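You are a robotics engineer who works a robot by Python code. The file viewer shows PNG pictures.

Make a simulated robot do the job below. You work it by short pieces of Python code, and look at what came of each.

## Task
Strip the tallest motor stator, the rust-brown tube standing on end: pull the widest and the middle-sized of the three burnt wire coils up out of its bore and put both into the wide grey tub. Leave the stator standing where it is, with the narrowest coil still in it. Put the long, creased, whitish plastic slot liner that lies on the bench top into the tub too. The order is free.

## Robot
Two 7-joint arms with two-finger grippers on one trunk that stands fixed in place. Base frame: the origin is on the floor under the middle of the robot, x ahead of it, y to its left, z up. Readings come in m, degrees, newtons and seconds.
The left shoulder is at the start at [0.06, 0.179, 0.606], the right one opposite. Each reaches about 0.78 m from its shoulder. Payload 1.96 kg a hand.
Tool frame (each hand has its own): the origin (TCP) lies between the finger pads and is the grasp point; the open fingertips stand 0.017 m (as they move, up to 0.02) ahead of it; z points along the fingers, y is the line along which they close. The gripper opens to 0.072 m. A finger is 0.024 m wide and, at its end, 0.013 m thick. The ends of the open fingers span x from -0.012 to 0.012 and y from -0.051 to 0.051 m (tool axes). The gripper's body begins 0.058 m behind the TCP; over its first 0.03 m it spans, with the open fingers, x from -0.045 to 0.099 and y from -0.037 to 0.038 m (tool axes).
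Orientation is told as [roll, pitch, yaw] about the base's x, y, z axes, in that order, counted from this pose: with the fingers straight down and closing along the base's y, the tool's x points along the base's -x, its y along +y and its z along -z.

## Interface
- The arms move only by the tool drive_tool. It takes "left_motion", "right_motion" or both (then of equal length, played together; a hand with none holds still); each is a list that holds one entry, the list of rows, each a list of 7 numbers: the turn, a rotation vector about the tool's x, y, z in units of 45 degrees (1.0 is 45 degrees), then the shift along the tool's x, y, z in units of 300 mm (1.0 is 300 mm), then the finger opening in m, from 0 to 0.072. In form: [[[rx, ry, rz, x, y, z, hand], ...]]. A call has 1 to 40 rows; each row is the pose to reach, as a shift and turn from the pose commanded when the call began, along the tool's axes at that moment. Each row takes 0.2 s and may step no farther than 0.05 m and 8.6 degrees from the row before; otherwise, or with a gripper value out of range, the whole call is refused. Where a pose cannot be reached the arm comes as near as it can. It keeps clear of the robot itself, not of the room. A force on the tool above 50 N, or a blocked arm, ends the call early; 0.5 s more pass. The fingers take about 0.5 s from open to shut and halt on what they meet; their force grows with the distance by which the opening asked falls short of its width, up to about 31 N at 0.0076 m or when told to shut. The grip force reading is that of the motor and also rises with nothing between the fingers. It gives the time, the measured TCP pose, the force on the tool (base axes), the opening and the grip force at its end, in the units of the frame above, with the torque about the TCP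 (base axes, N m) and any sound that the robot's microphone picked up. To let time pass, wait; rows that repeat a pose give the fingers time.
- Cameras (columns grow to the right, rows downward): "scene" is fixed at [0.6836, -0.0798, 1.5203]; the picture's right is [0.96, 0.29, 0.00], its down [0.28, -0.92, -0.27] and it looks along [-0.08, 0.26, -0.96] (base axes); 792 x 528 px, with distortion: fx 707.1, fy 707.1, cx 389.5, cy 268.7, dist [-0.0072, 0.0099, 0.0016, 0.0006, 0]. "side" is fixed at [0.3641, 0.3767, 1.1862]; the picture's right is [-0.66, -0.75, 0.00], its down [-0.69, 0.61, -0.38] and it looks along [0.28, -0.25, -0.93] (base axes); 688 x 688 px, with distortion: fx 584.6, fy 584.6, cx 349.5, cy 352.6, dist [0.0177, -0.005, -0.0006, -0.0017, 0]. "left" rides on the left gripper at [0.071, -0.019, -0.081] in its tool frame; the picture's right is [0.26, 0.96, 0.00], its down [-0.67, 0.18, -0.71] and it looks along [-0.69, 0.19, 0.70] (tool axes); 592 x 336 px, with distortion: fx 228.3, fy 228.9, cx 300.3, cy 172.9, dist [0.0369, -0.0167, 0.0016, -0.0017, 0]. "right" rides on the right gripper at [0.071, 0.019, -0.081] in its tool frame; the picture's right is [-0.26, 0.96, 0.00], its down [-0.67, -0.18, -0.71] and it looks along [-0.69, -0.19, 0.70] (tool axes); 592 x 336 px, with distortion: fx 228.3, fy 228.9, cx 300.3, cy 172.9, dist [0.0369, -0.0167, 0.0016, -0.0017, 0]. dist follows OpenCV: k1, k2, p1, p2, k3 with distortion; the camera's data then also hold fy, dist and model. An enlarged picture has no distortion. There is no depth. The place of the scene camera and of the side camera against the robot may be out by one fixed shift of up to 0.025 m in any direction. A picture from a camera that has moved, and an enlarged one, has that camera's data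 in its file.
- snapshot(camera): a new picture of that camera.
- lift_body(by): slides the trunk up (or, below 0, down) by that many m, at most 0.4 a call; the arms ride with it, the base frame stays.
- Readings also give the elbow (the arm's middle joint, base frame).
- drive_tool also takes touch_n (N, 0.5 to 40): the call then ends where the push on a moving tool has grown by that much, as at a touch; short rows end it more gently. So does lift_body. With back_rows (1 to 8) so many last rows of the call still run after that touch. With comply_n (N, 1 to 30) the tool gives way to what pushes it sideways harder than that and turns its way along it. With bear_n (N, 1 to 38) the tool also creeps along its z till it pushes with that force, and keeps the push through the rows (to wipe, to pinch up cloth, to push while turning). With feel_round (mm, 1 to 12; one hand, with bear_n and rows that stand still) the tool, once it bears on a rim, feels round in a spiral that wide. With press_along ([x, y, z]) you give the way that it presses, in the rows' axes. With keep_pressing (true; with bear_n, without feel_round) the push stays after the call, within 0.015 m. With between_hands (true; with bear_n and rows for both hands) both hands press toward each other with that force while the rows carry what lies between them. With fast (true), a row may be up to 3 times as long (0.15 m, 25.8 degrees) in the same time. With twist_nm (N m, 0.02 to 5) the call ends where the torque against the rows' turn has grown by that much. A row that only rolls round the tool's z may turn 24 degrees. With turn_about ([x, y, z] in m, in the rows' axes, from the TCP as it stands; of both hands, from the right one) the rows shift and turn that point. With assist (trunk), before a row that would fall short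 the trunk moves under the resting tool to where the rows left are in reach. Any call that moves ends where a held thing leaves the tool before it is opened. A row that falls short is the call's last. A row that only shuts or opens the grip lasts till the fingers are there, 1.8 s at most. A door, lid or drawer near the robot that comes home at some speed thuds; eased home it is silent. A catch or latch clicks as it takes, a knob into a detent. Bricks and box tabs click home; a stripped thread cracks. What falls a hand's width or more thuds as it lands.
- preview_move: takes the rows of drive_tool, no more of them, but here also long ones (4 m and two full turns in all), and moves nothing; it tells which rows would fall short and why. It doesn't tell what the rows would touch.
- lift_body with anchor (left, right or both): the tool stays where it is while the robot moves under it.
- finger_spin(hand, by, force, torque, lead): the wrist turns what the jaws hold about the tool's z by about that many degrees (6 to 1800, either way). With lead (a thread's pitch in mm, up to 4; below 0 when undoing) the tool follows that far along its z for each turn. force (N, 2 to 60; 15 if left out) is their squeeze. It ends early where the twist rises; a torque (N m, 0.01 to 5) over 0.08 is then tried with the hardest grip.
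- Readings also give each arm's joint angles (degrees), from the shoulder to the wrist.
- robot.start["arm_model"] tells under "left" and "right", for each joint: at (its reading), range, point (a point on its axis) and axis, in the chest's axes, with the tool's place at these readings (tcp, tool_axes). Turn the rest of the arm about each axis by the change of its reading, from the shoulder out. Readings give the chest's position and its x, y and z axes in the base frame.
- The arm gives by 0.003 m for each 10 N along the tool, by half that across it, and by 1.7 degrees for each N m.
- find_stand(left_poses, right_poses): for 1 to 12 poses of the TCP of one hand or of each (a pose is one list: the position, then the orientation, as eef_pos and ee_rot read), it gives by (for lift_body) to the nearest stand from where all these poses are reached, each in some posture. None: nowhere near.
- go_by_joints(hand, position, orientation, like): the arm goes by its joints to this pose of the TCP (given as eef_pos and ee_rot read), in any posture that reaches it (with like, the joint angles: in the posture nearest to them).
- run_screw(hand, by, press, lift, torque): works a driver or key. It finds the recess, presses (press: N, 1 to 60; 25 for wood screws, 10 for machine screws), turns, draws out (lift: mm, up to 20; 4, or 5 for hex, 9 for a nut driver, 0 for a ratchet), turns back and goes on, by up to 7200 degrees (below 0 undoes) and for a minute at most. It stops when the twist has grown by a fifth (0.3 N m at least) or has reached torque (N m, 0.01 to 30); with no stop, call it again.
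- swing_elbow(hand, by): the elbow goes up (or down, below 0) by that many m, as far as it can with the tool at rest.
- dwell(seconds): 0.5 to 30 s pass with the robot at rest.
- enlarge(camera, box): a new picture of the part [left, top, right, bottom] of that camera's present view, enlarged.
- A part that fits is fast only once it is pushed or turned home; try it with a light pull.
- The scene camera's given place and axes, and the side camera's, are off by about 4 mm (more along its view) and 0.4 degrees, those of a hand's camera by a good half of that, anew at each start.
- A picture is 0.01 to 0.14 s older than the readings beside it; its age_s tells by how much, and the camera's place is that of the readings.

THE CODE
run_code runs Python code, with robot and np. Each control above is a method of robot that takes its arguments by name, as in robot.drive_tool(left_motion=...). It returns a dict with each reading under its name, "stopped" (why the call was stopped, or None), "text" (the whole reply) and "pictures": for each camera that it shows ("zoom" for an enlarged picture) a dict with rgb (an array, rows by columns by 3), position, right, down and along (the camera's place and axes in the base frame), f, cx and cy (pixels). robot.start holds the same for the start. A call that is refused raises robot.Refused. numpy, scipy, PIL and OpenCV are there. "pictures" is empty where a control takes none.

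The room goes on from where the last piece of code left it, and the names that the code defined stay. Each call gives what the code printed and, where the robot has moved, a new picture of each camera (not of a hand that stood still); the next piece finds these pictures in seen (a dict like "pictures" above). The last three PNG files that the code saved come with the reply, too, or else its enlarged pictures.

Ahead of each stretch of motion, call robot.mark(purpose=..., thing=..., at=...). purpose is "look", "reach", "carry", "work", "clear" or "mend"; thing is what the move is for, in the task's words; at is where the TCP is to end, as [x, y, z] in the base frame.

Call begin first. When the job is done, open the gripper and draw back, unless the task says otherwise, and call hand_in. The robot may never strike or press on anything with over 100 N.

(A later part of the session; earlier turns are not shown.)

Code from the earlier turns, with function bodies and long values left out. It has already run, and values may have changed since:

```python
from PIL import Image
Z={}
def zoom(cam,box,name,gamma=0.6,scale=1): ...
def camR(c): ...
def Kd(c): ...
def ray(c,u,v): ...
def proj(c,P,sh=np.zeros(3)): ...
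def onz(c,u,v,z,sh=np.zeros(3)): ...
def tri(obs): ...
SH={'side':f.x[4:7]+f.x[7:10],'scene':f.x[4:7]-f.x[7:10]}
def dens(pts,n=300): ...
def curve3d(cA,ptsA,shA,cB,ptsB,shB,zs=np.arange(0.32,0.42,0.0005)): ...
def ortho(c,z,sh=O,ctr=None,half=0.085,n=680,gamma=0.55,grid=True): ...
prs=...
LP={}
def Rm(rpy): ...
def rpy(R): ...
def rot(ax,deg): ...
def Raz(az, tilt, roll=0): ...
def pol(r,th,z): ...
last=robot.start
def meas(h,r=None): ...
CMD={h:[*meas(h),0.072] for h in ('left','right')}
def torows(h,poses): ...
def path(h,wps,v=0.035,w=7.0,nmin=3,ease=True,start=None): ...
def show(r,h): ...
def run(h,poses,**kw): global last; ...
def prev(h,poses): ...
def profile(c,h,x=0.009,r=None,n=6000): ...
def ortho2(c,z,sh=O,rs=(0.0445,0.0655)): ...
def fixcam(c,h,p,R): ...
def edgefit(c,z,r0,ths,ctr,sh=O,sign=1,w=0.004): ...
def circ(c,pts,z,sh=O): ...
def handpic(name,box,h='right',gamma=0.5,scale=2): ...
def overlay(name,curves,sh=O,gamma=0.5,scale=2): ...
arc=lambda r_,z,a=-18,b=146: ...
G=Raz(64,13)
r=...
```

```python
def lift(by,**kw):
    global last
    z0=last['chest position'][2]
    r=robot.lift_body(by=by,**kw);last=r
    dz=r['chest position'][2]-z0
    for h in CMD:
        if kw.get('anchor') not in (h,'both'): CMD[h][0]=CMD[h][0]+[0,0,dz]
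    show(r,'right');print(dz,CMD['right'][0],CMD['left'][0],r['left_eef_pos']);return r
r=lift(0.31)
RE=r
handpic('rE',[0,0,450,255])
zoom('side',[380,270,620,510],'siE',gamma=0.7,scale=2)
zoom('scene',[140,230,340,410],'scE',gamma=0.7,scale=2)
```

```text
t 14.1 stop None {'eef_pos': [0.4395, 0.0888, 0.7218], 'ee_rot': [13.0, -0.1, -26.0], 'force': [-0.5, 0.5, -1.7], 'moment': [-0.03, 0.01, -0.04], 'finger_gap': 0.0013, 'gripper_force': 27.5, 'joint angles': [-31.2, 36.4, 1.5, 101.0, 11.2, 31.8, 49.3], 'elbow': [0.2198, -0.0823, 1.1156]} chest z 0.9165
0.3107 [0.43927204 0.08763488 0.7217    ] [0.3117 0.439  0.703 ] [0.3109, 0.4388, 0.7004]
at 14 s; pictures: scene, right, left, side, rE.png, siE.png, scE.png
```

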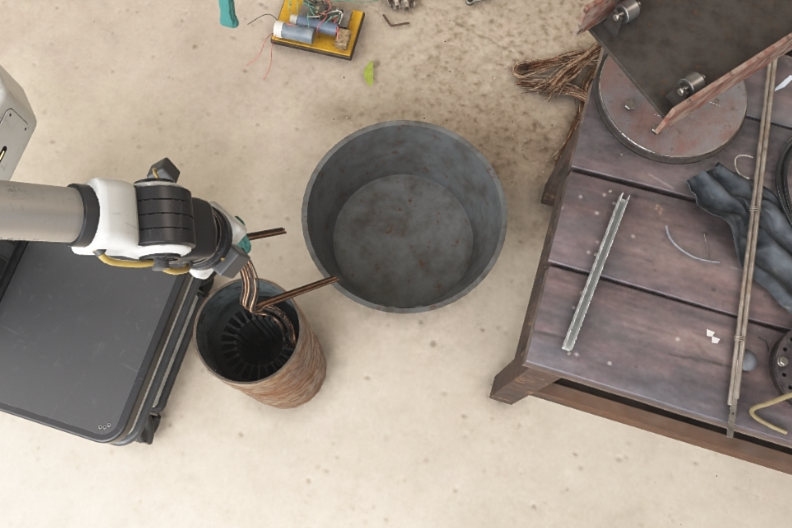

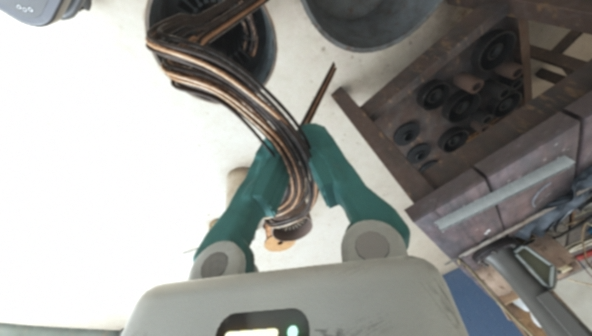

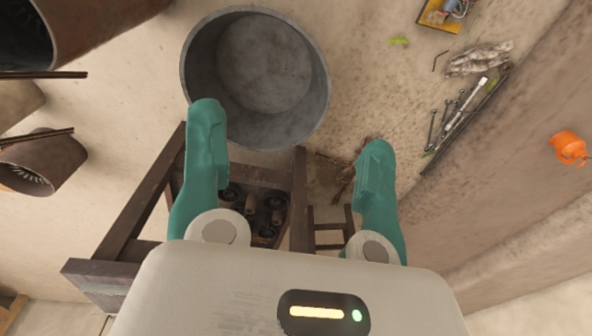

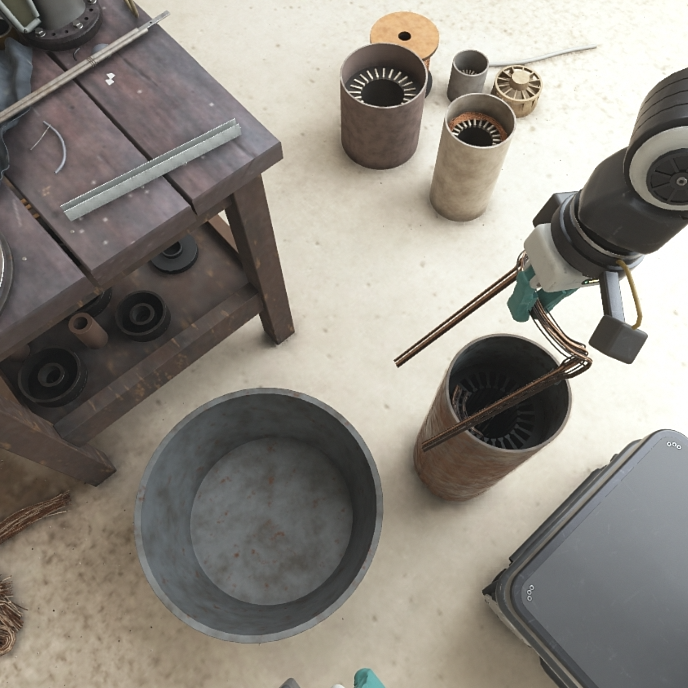

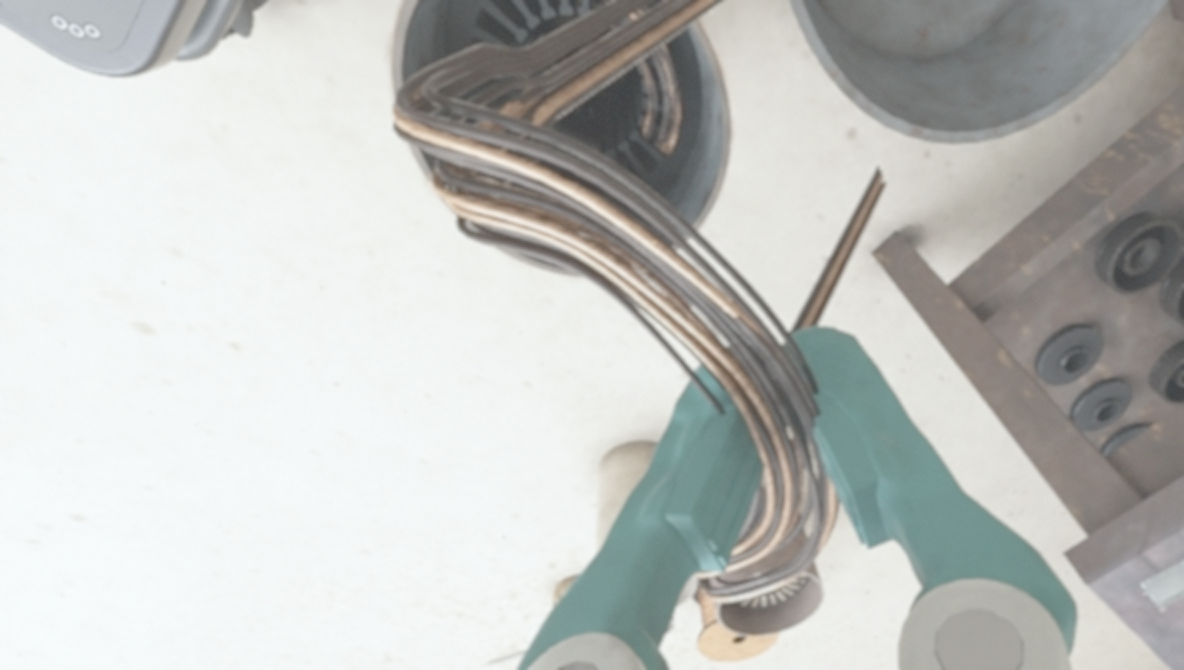

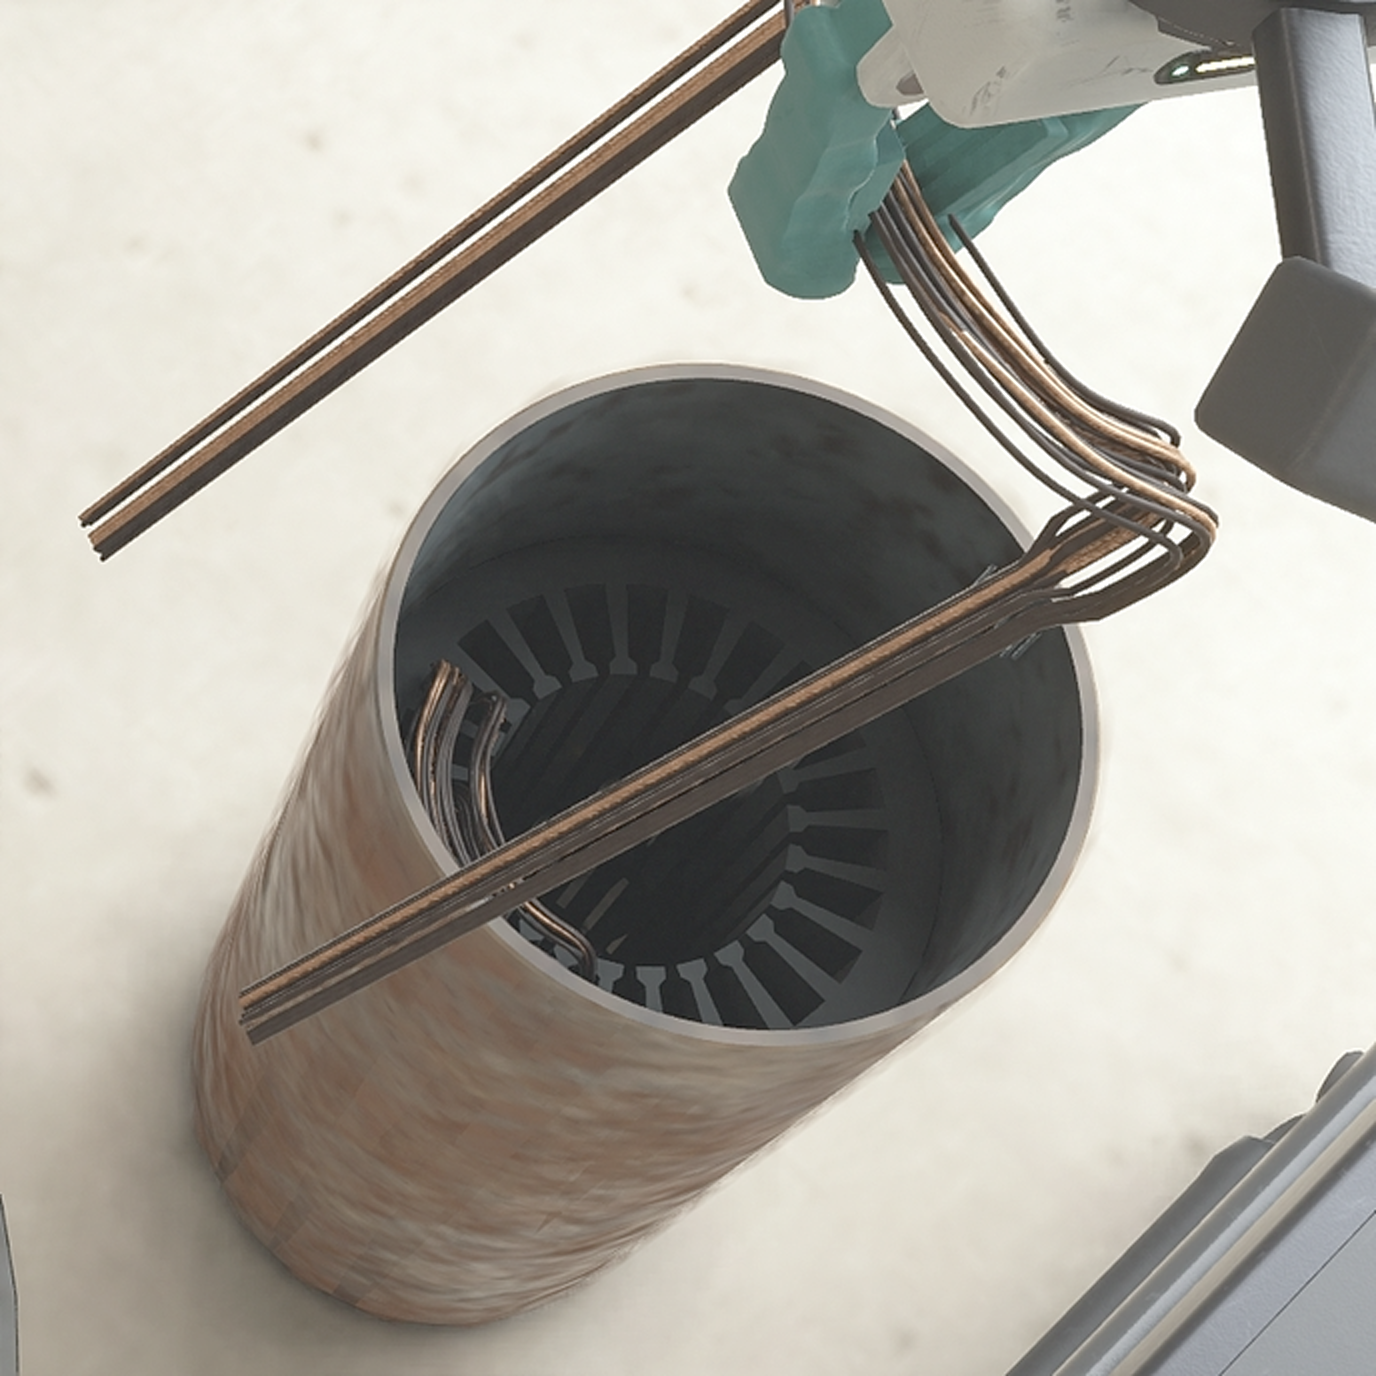

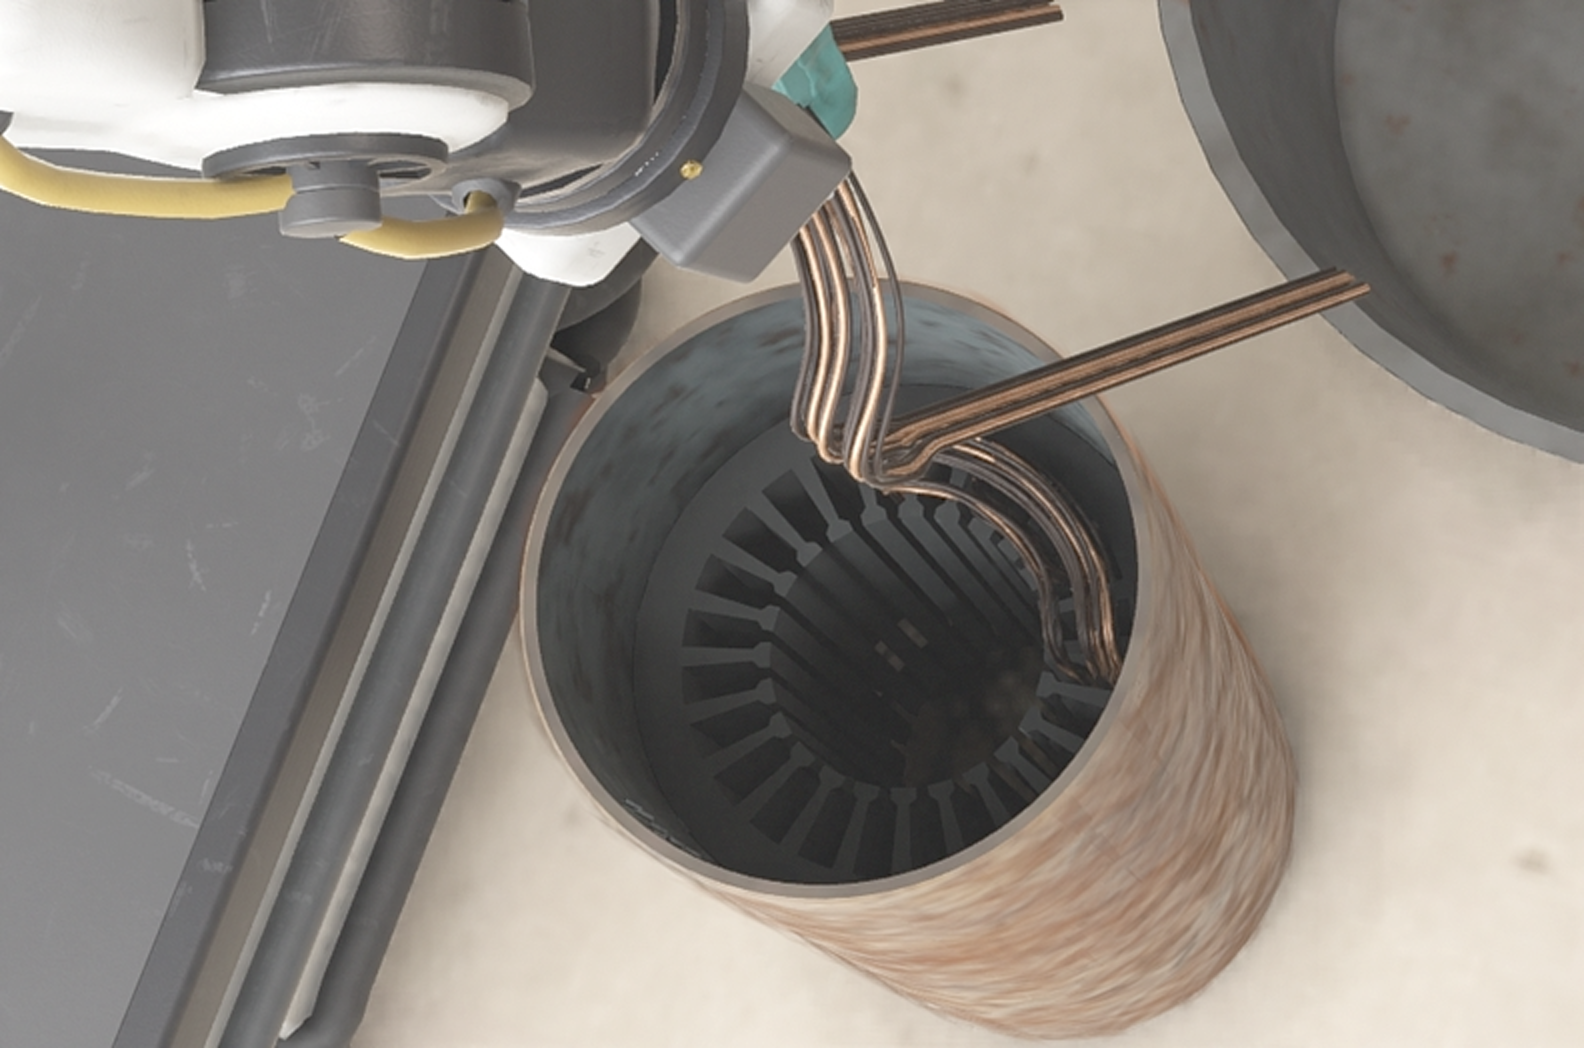

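```python
L=seen['left']
tA,e=tri([(Z['siE'],93,538*1,SH['side'])]) if False else (None,None)
tA,eA=tri([(Z['siE'],93/2,538/2,SH['side']),(Z['scE'],1352/2,280/2,SH['scene']),(Z['rE'],881/2,176/2)])
tB,eB=tri([(Z['siE'],245/2,1018/2,SH['side']),(Z['scE'],1059/2,8/2,SH['scene'])])
cA,_=tri([(Z['scE'],830/2,455/2,SH['scene']),(Z['rE'],715/2,590/2)])
cB,_=tri([(Z['siE'],1195/2,485/2,SH['side']),(Z['rE'],430/2,170/2)])
print(tA,eA,tB,eB,np.linalg.norm(tA-tB))
print(proj(L,tA),proj(L,tB))
p,R,_=CMD['right']
for n,X in dict(tA=tA,tB=tB,cA=cA,cB=cB).items(): print(n,X.round(4),(R.T@(X-p)).round(4))
for a,b in ((tA,cA),(tB,cB)):
    d=a-b;print(np.linalg.norm(d),(R.T@d/np.linalg.norm(d)).round(3),np.degrees(np.arccos(-d[2]/np.linalg.norm(d))))
zoom('scene',[240,295,310,365],'scM',gamma=0.5,scale=1.5)
zoom('side',[445,375,505,445],'siM',gamma=0.5,scale=1.5)
handpic('rL',[400,110,592,260],gamma=0.8);
```

```text
[0.53049413 0.1441729  0.48904916] [0.0009, 0.0005, 0.001] [0.43191081 0.19350299 0.48337695] [0.0003, 0.0003] 0.11038253149271988
[[ 75.14470052 131.35482626]] [[91.42830413 75.76485789]]
tA [0.5305 0.1442 0.489 ] [-0.0572  0.0361  0.2471]
tB [0.4319 0.1935 0.4834] [0.053  0.036  0.2529]
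cA [0.4761 0.0304 0.7065] [-0.0582 -0.0378  0.0068]
cB [0.3751 0.0798 0.7008] [ 0.0542 -0.039   0.0125]
0.2514145447309079 [0.004 0.294 0.956] 30.11479194477126
0.25183599403835705 [-0.005  0.298  0.955] 30.32011357299883
at 14 s; pictures: scM.png, siM.png, rL.png
```

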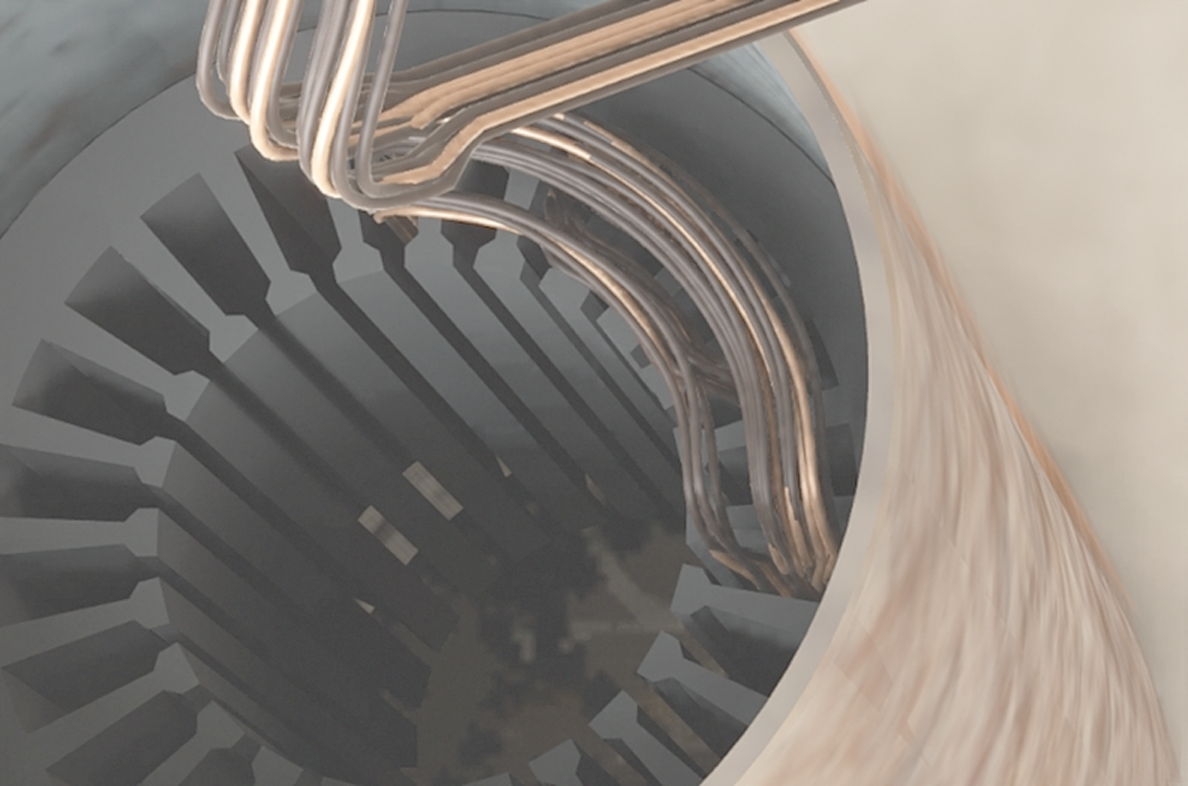

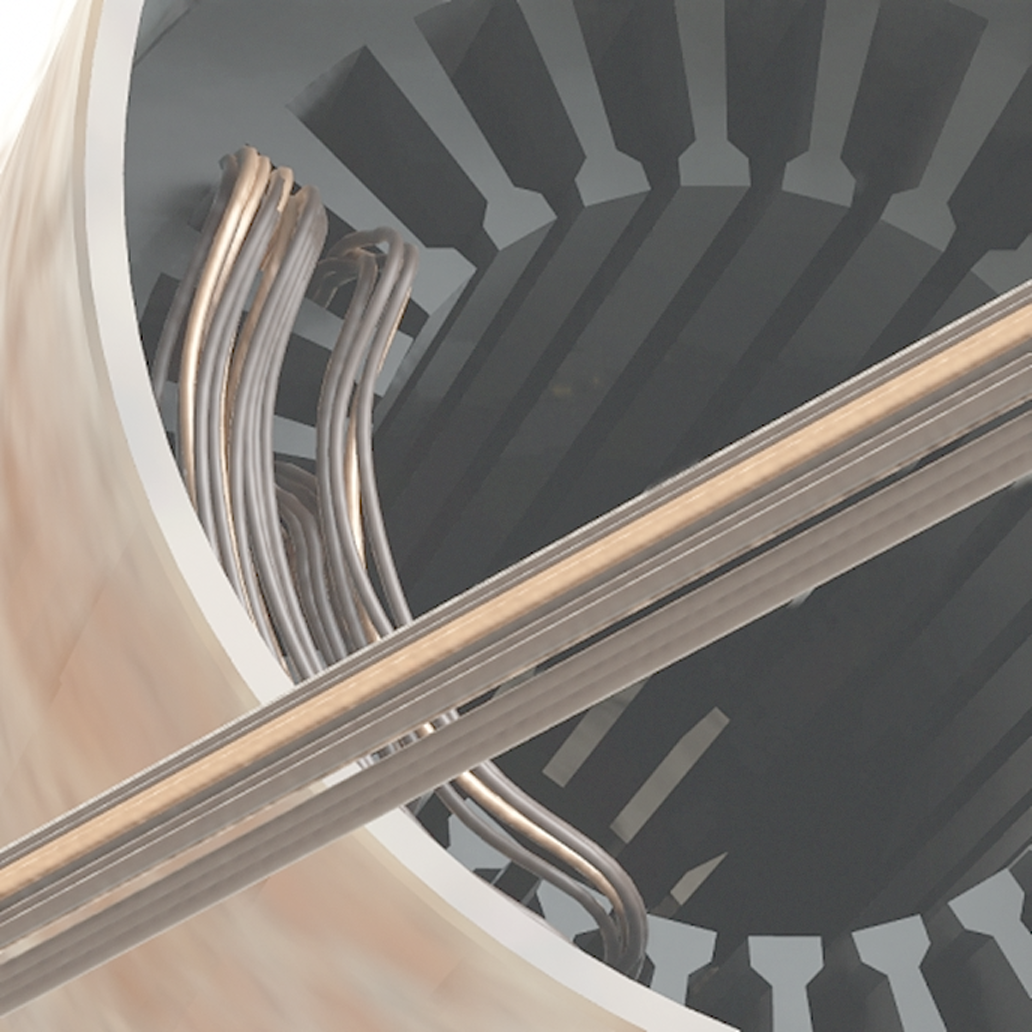

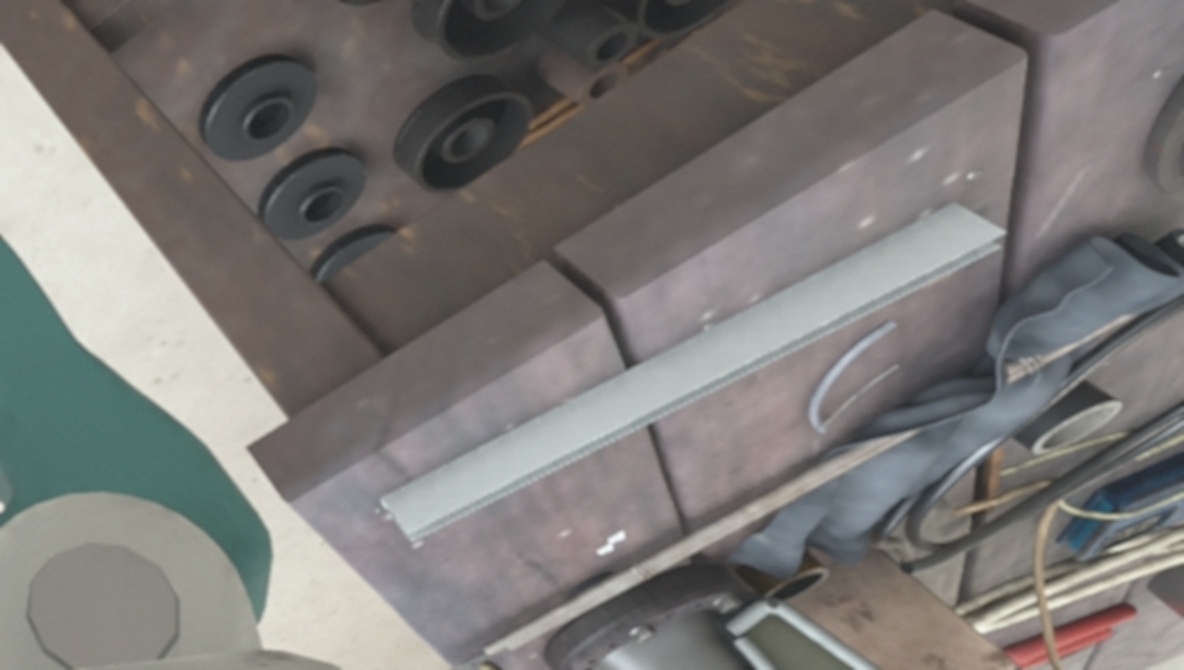

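```python
p,R,_=CMD['right']
TA=R.T@(tA-p);TB=R.T@(tB-p);CA=R.T@(cA-p);CB=R.T@(cB-p)
hp={'+y near top':(1004,231),'-y near top':(410,537),'-y near bot':(381,501),'chip':(611,543)}
for k,(a,b) in prs.items():
    o=[(Z['lsc'],a[0]/2,a[1]/2,SH['scene']),(Z['lsi'],b[0]/2,b[1]/2,SH['side'])]
    X,e=tri(o);LP[k]=X
    print(k,X.round(4),e,end=' ')
    if k in hp: print(proj(Z['rL'],X)[0]*2,hp[k],tri([o[0],(Z['rL'],hp[k][0]/2,hp[k][1]/2)]),end='')
    print()
for uv in [(355,408),(433,92),(1188,655)]: print('bench',onz(Z['b2'],uv[0]/1.5,uv[1]/1.5,0.597,SH['scene']).round(4))
for uv in [(722,365),(493,517),(230,700)]: print('bench',onz(Z['b3'],uv[0]/1.5,uv[1]/1.5,0.598,SH['side']).round(4))
def tipose(tip,R,T=None): return np.array(tip)-R@(TB if T is None else T),R,0.0
RK=Raz(16,45)
ps=path('right',[tipose([0.70,0.18,0.645],Raz(34,34)),tipose([0.84,0.155,0.66],Raz(20,43)),tipose([0.905,0.145,0.655],RK)],v=0.022,w=3.0)
prev('right',ps)
for p_,R_,g in ps: print(p_.round(3),(p_+R_@TA).round(3),(p_+R_@TB).round(3))
prev('right',ps+path('right',[tipose([0.91,0.145,0.606],RK),tipose([0.83,0.17,0.606],RK)],start=ps[-1]))
```

```text
+y near top [0.8853 0.3423 0.618 ] [0.0015, 0.0015] [1015.15630058  223.35351675] (1004, 231) (array([0.88432572, 0.33900348, 0.61921076]), [0.0012, 0.0012])
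+y far top [0.895  0.3411 0.618 ] [0.0013, 0.0013] 
-y near top [0.8574 0.114  0.6182] [0.0013, 0.0013] [413.34060138 527.93286503] (410, 537) (array([0.85567911, 0.11142787, 0.62155175]), [0.0008, 0.0008])
-y far top [0.8668 0.1131 0.6184] [0.0011, 0.0011] 
-y near bot [0.8572 0.1145 0.6004] [0.0011, 0.0011] [387.04595011 493.20618619] (381, 501) (array([0.85570332, 0.11177811, 0.60298023]), [0.0013, 0.0013])
nail1 [0.8721 0.3485 0.6001] [0.0014, 0.0014] 
nail2 [0.8719 0.2527 0.6002] [0.0014, 0.0014] 
chip [1.0413 0.1869 0.6008] [0.0014, 0.0014] [618.85718176 537.04693343] (611, 543) (array([1.03931645, 0.18345759, 0.60260833]), [0.0016, 0.0016])
spot [0.9991 0.1702 0.6003] [0.0014, 0.0014] 
edge [0.8176 0.219  0.5978] [0.001, 0.001] 
bench [0.8132 0.0784 0.597 ]
bench [0.8124 0.2258 0.597 ]
bench [1.1693 0.0792 0.597 ]
bench [0.8179 0.0848 0.598 ]
bench [0.8187 0.2201 0.598 ]
bench [0.8159 0.3632 0.598 ]
22 every row is in reach
[0.443 0.085 0.728] [0.536 0.143 0.496] [0.439 0.194 0.491]
[0.451 0.081 0.74 ] [0.549 0.14  0.511] [0.453 0.194 0.505]
[0.461 0.075 0.755] [0.565 0.137 0.529] [0.472 0.195 0.523]
[0.472 0.07  0.769] [0.583 0.133 0.546] [0.492 0.195 0.541]
[0.483 0.065 0.782] [0.6   0.128 0.563] [0.512 0.195 0.557]
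[0.495 0.061 0.793] [0.619 0.124 0.578] [0.534 0.194 0.572]
[0.507 0.056 0.804] [0.638 0.119 0.592] [0.556 0.193 0.586]
[0.519 0.052 0.813] [0.657 0.114 0.605] [0.578 0.191 0.6  ]
[0.532 0.049 0.82 ] [0.676 0.109 0.617] [0.601 0.19  0.611]
[0.545 0.046 0.826] [0.696 0.104 0.627] [0.625 0.188 0.622]
[0.558 0.044 0.831] [0.716 0.098 0.636] [0.649 0.185 0.631]
[0.572 0.042 0.833] [0.736 0.093 0.644] [0.673 0.183 0.639]
[0.586 0.04  0.835] [0.757 0.087 0.649] [0.697 0.18  0.644]
[0.6   0.04  0.834] [0.777 0.082 0.654] [0.721 0.177 0.649]
[0.613 0.039 0.832] [0.796 0.076 0.657] [0.745 0.174 0.652]
[0.626 0.038 0.83 ] [0.815 0.07  0.66 ] [0.768 0.17  0.655]
[0.64  0.038 0.827] [0.834 0.063 0.662] [0.792 0.165 0.658]
[0.657 0.037 0.823] [0.856 0.056 0.664] [0.819 0.159 0.66 ]
[0.677 0.037 0.819] [0.881 0.048 0.664] [0.848 0.153 0.66 ]
[0.699 0.037 0.814] [0.905 0.043 0.663] [0.875 0.149 0.658]
[0.715 0.038 0.81 ] [0.923 0.039 0.66 ] [0.895 0.146 0.656]
[0.723 0.038 0.808] [0.932 0.038 0.659] [0.905 0.145 0.655]
28 every row is in reach
at 14 s; pictures: scene, side
```

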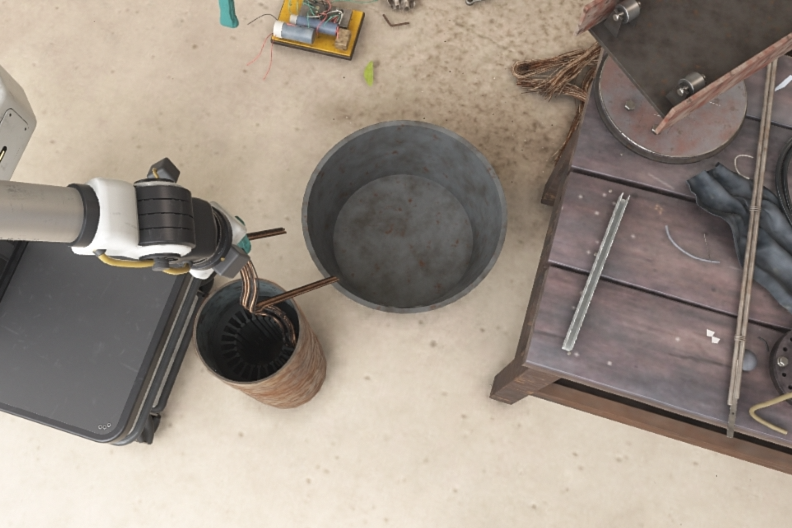

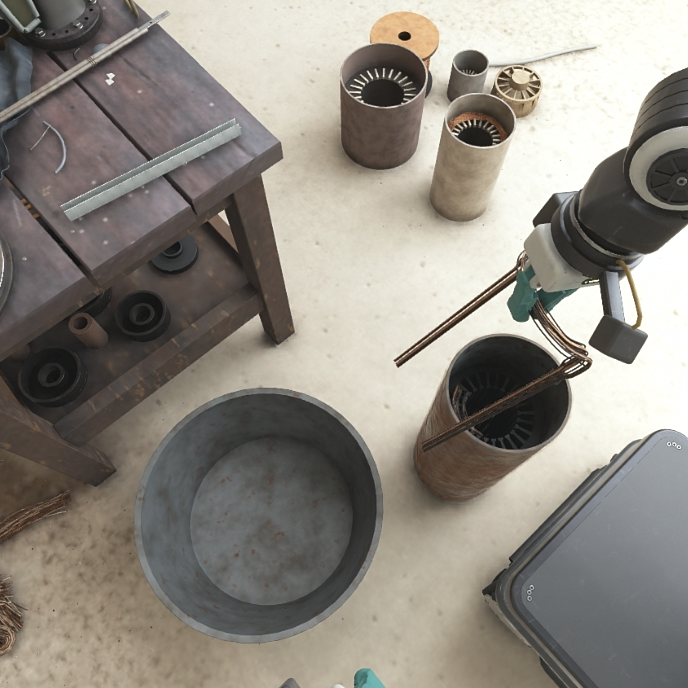

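```python
robot.mark(purpose='reach',thing='slot liner (beyond the hands, reached with a leg of the held coil)',at=tipose([0.905,0.145,0.607],RK)[0].round(4).tolist())
ps=path('right',[tipose([0.60,0.19,0.605],Raz(42,29)),tipose([0.755,0.165,0.66],Raz(21,44))],v=0.025,w=3.5)
r=run('right',ps)
zoom('side',[180,130,430,380],'siF',gamma=0.8,scale=1.5)
zoom('scene',[380,260,580,440],'scF',gamma=0.8,scale=1.5)
p,R,_=CMD['right']
pts=[(np.array([p+R@TA,p+R@TB,p+R@CA,p+R@CB]),(255,0,0))]
overlay('siF',pts,SH['side'],0.8,1.5);overlay('scF',pts,SH['scene'],0.8,1.5)
handpic('rF',[0,0,450,255]);overlay('rF',pts)
overlay('siF',pts,SH['side'],0.8,1.5);overlay('scF',pts,SH['scene'],0.8,1.5)
```

```text
t 17.9 stop None {'eef_pos': [0.5863, 0.0435, 0.8168], 'ee_rot': [43.9, 0.2, -69.1], 'force': [-0.5, 0.0, -1.8], 'moment': [0.01, 0.02, -0.03], 'finger_gap': 0.0, 'gripper_force': 26.1, 'joint angles': [-32.1, 32.9, -10.9, 96.8, 24.9, 7.4, 70.8], 'elbow': [0.2098, -0.0919, 1.1237]} chest z 0.9161
{"right joints allow a turn about the tool's z of": [140.0, -330.0]}
at 18 s; pictures: scene, right, side, rF_ov.png, siF_ov.png, scF_ov.png
```

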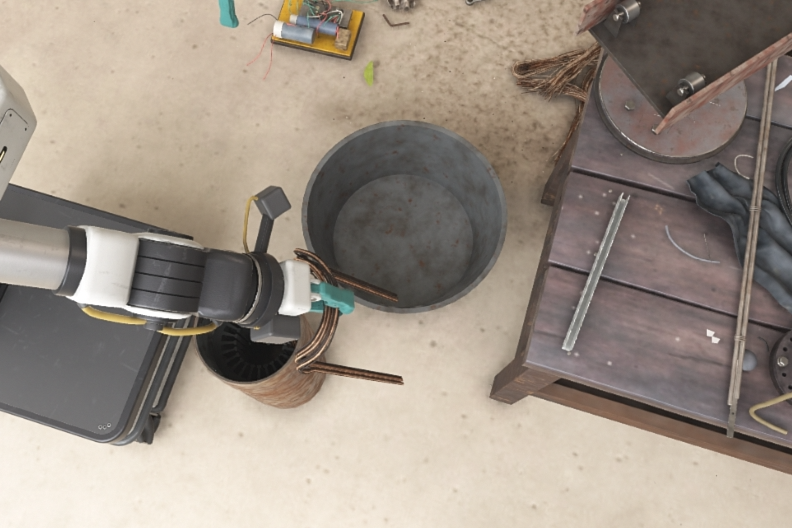

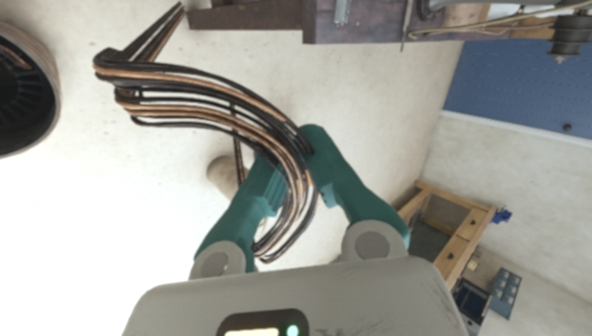

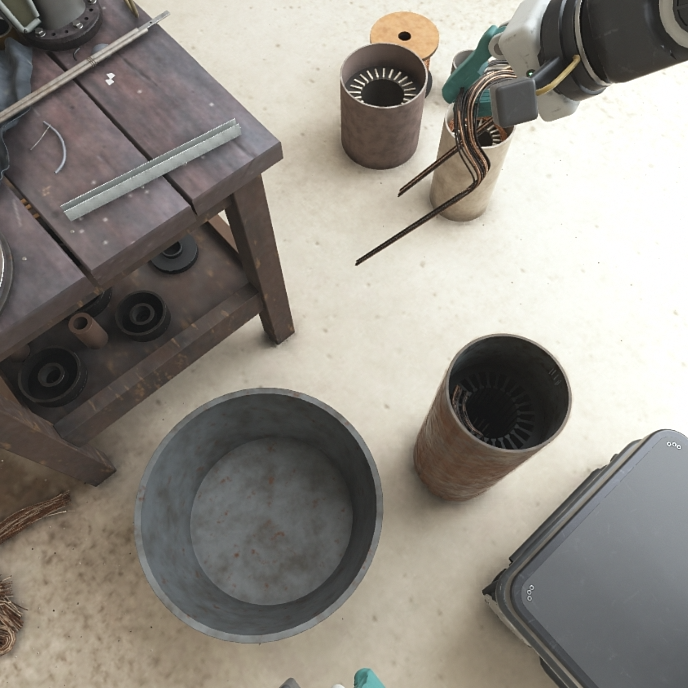

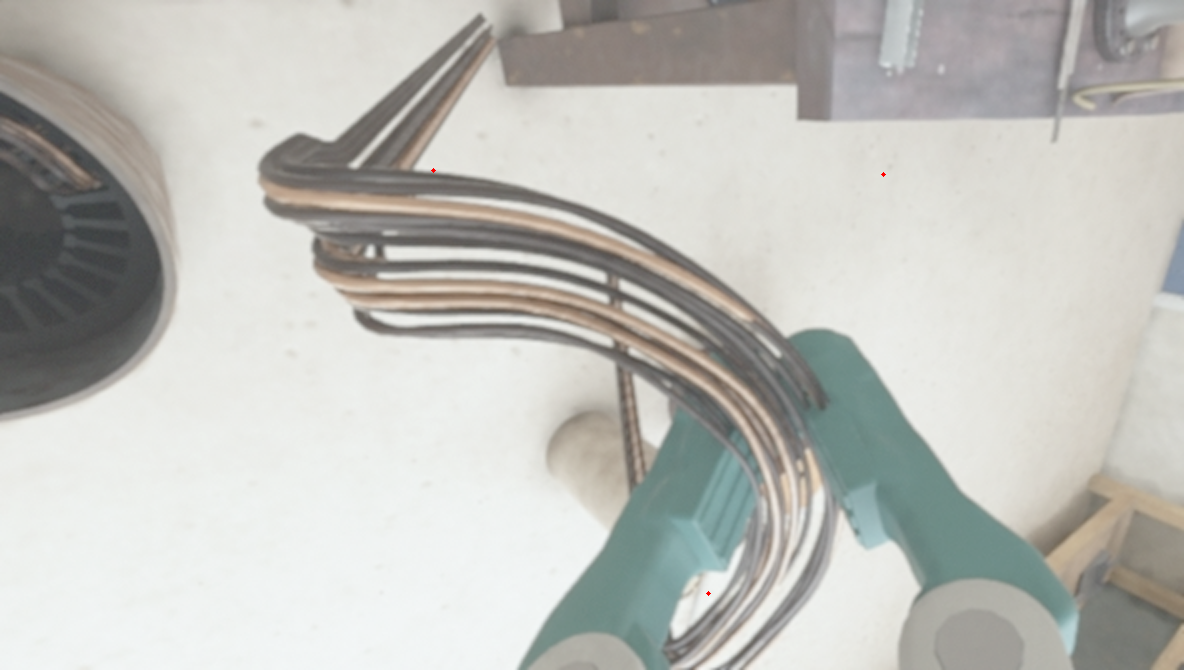

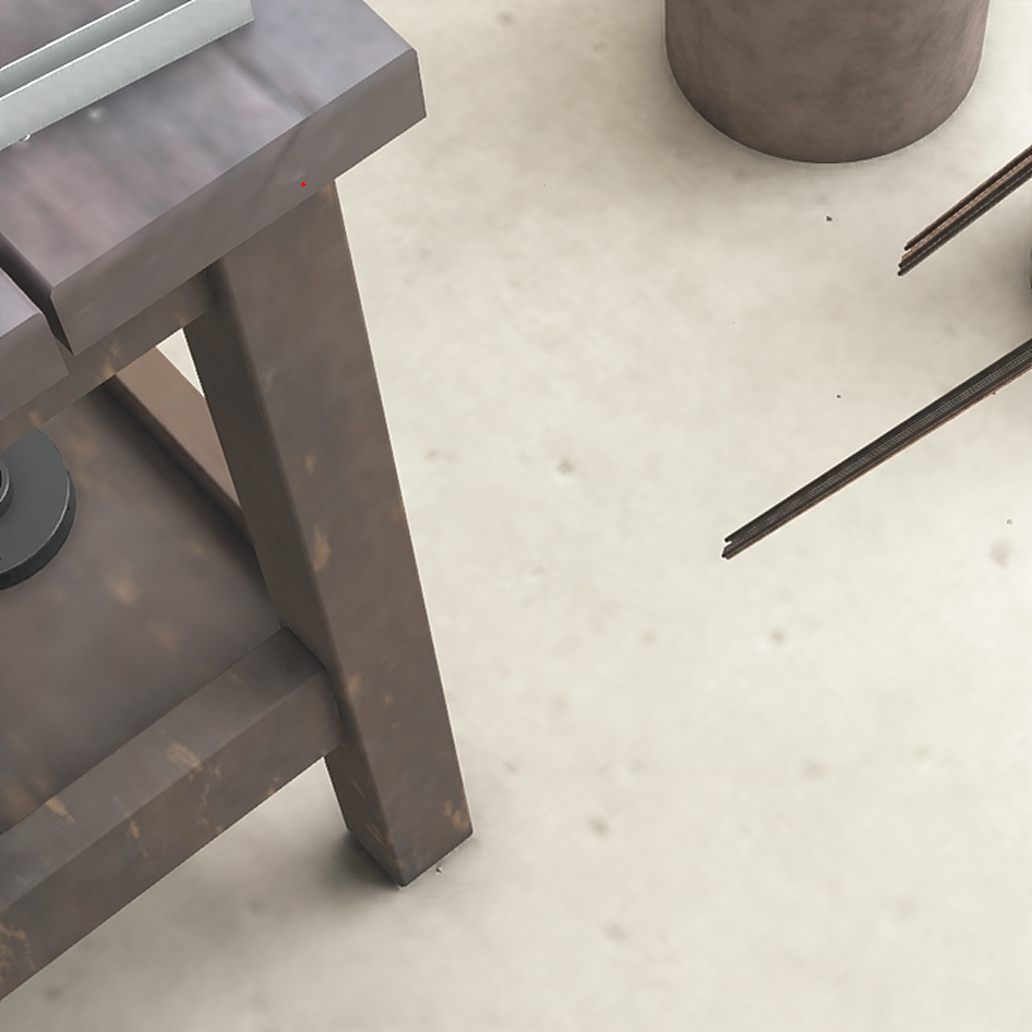

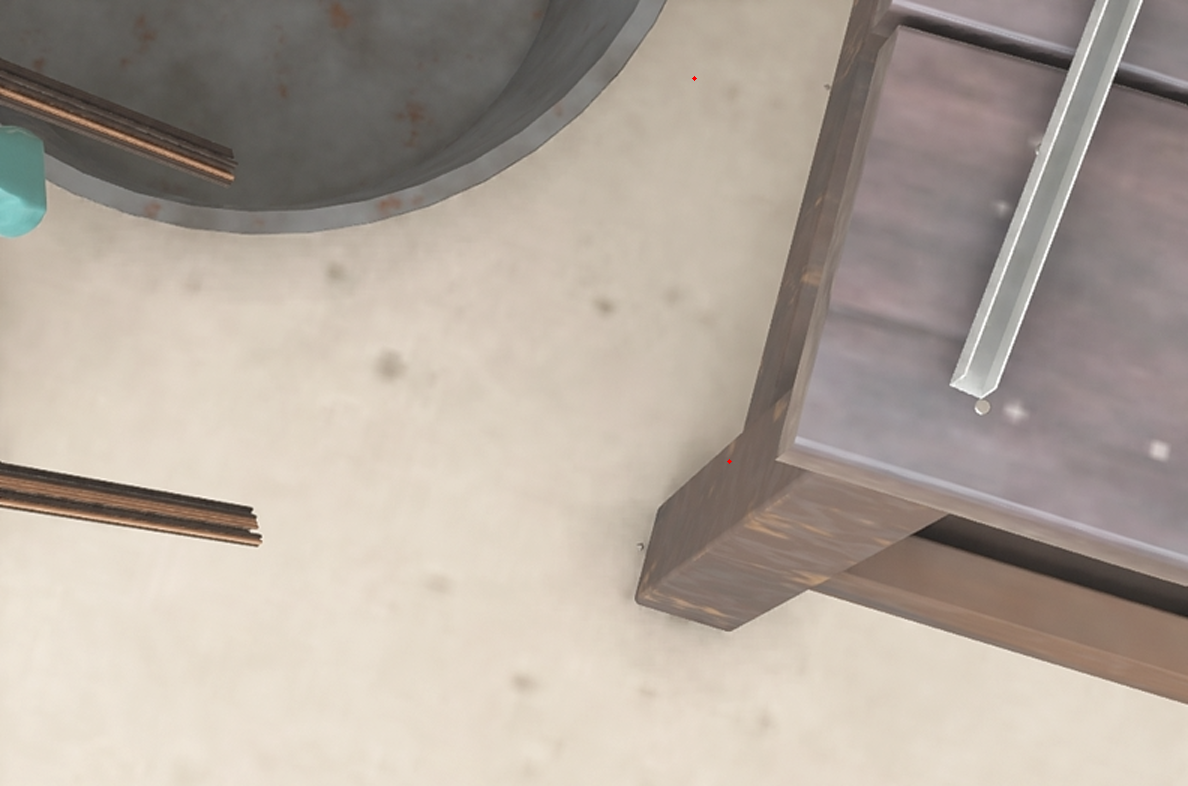

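```python
zoom('side',[325,55,545,275],'siG',gamma=0.7,scale=2)
zoom('scene',[270,240,420,395],'scG',gamma=0.7,scale=2)
Z['lG']=robot.snapshot(camera='left')['pictures']['left']
Image.fromarray(Z['lG']['rgb']).resize((1184,672)).save('lG.png')
```

```text
at 18 s; pictures: siG.png, scG.png, lG.png
```

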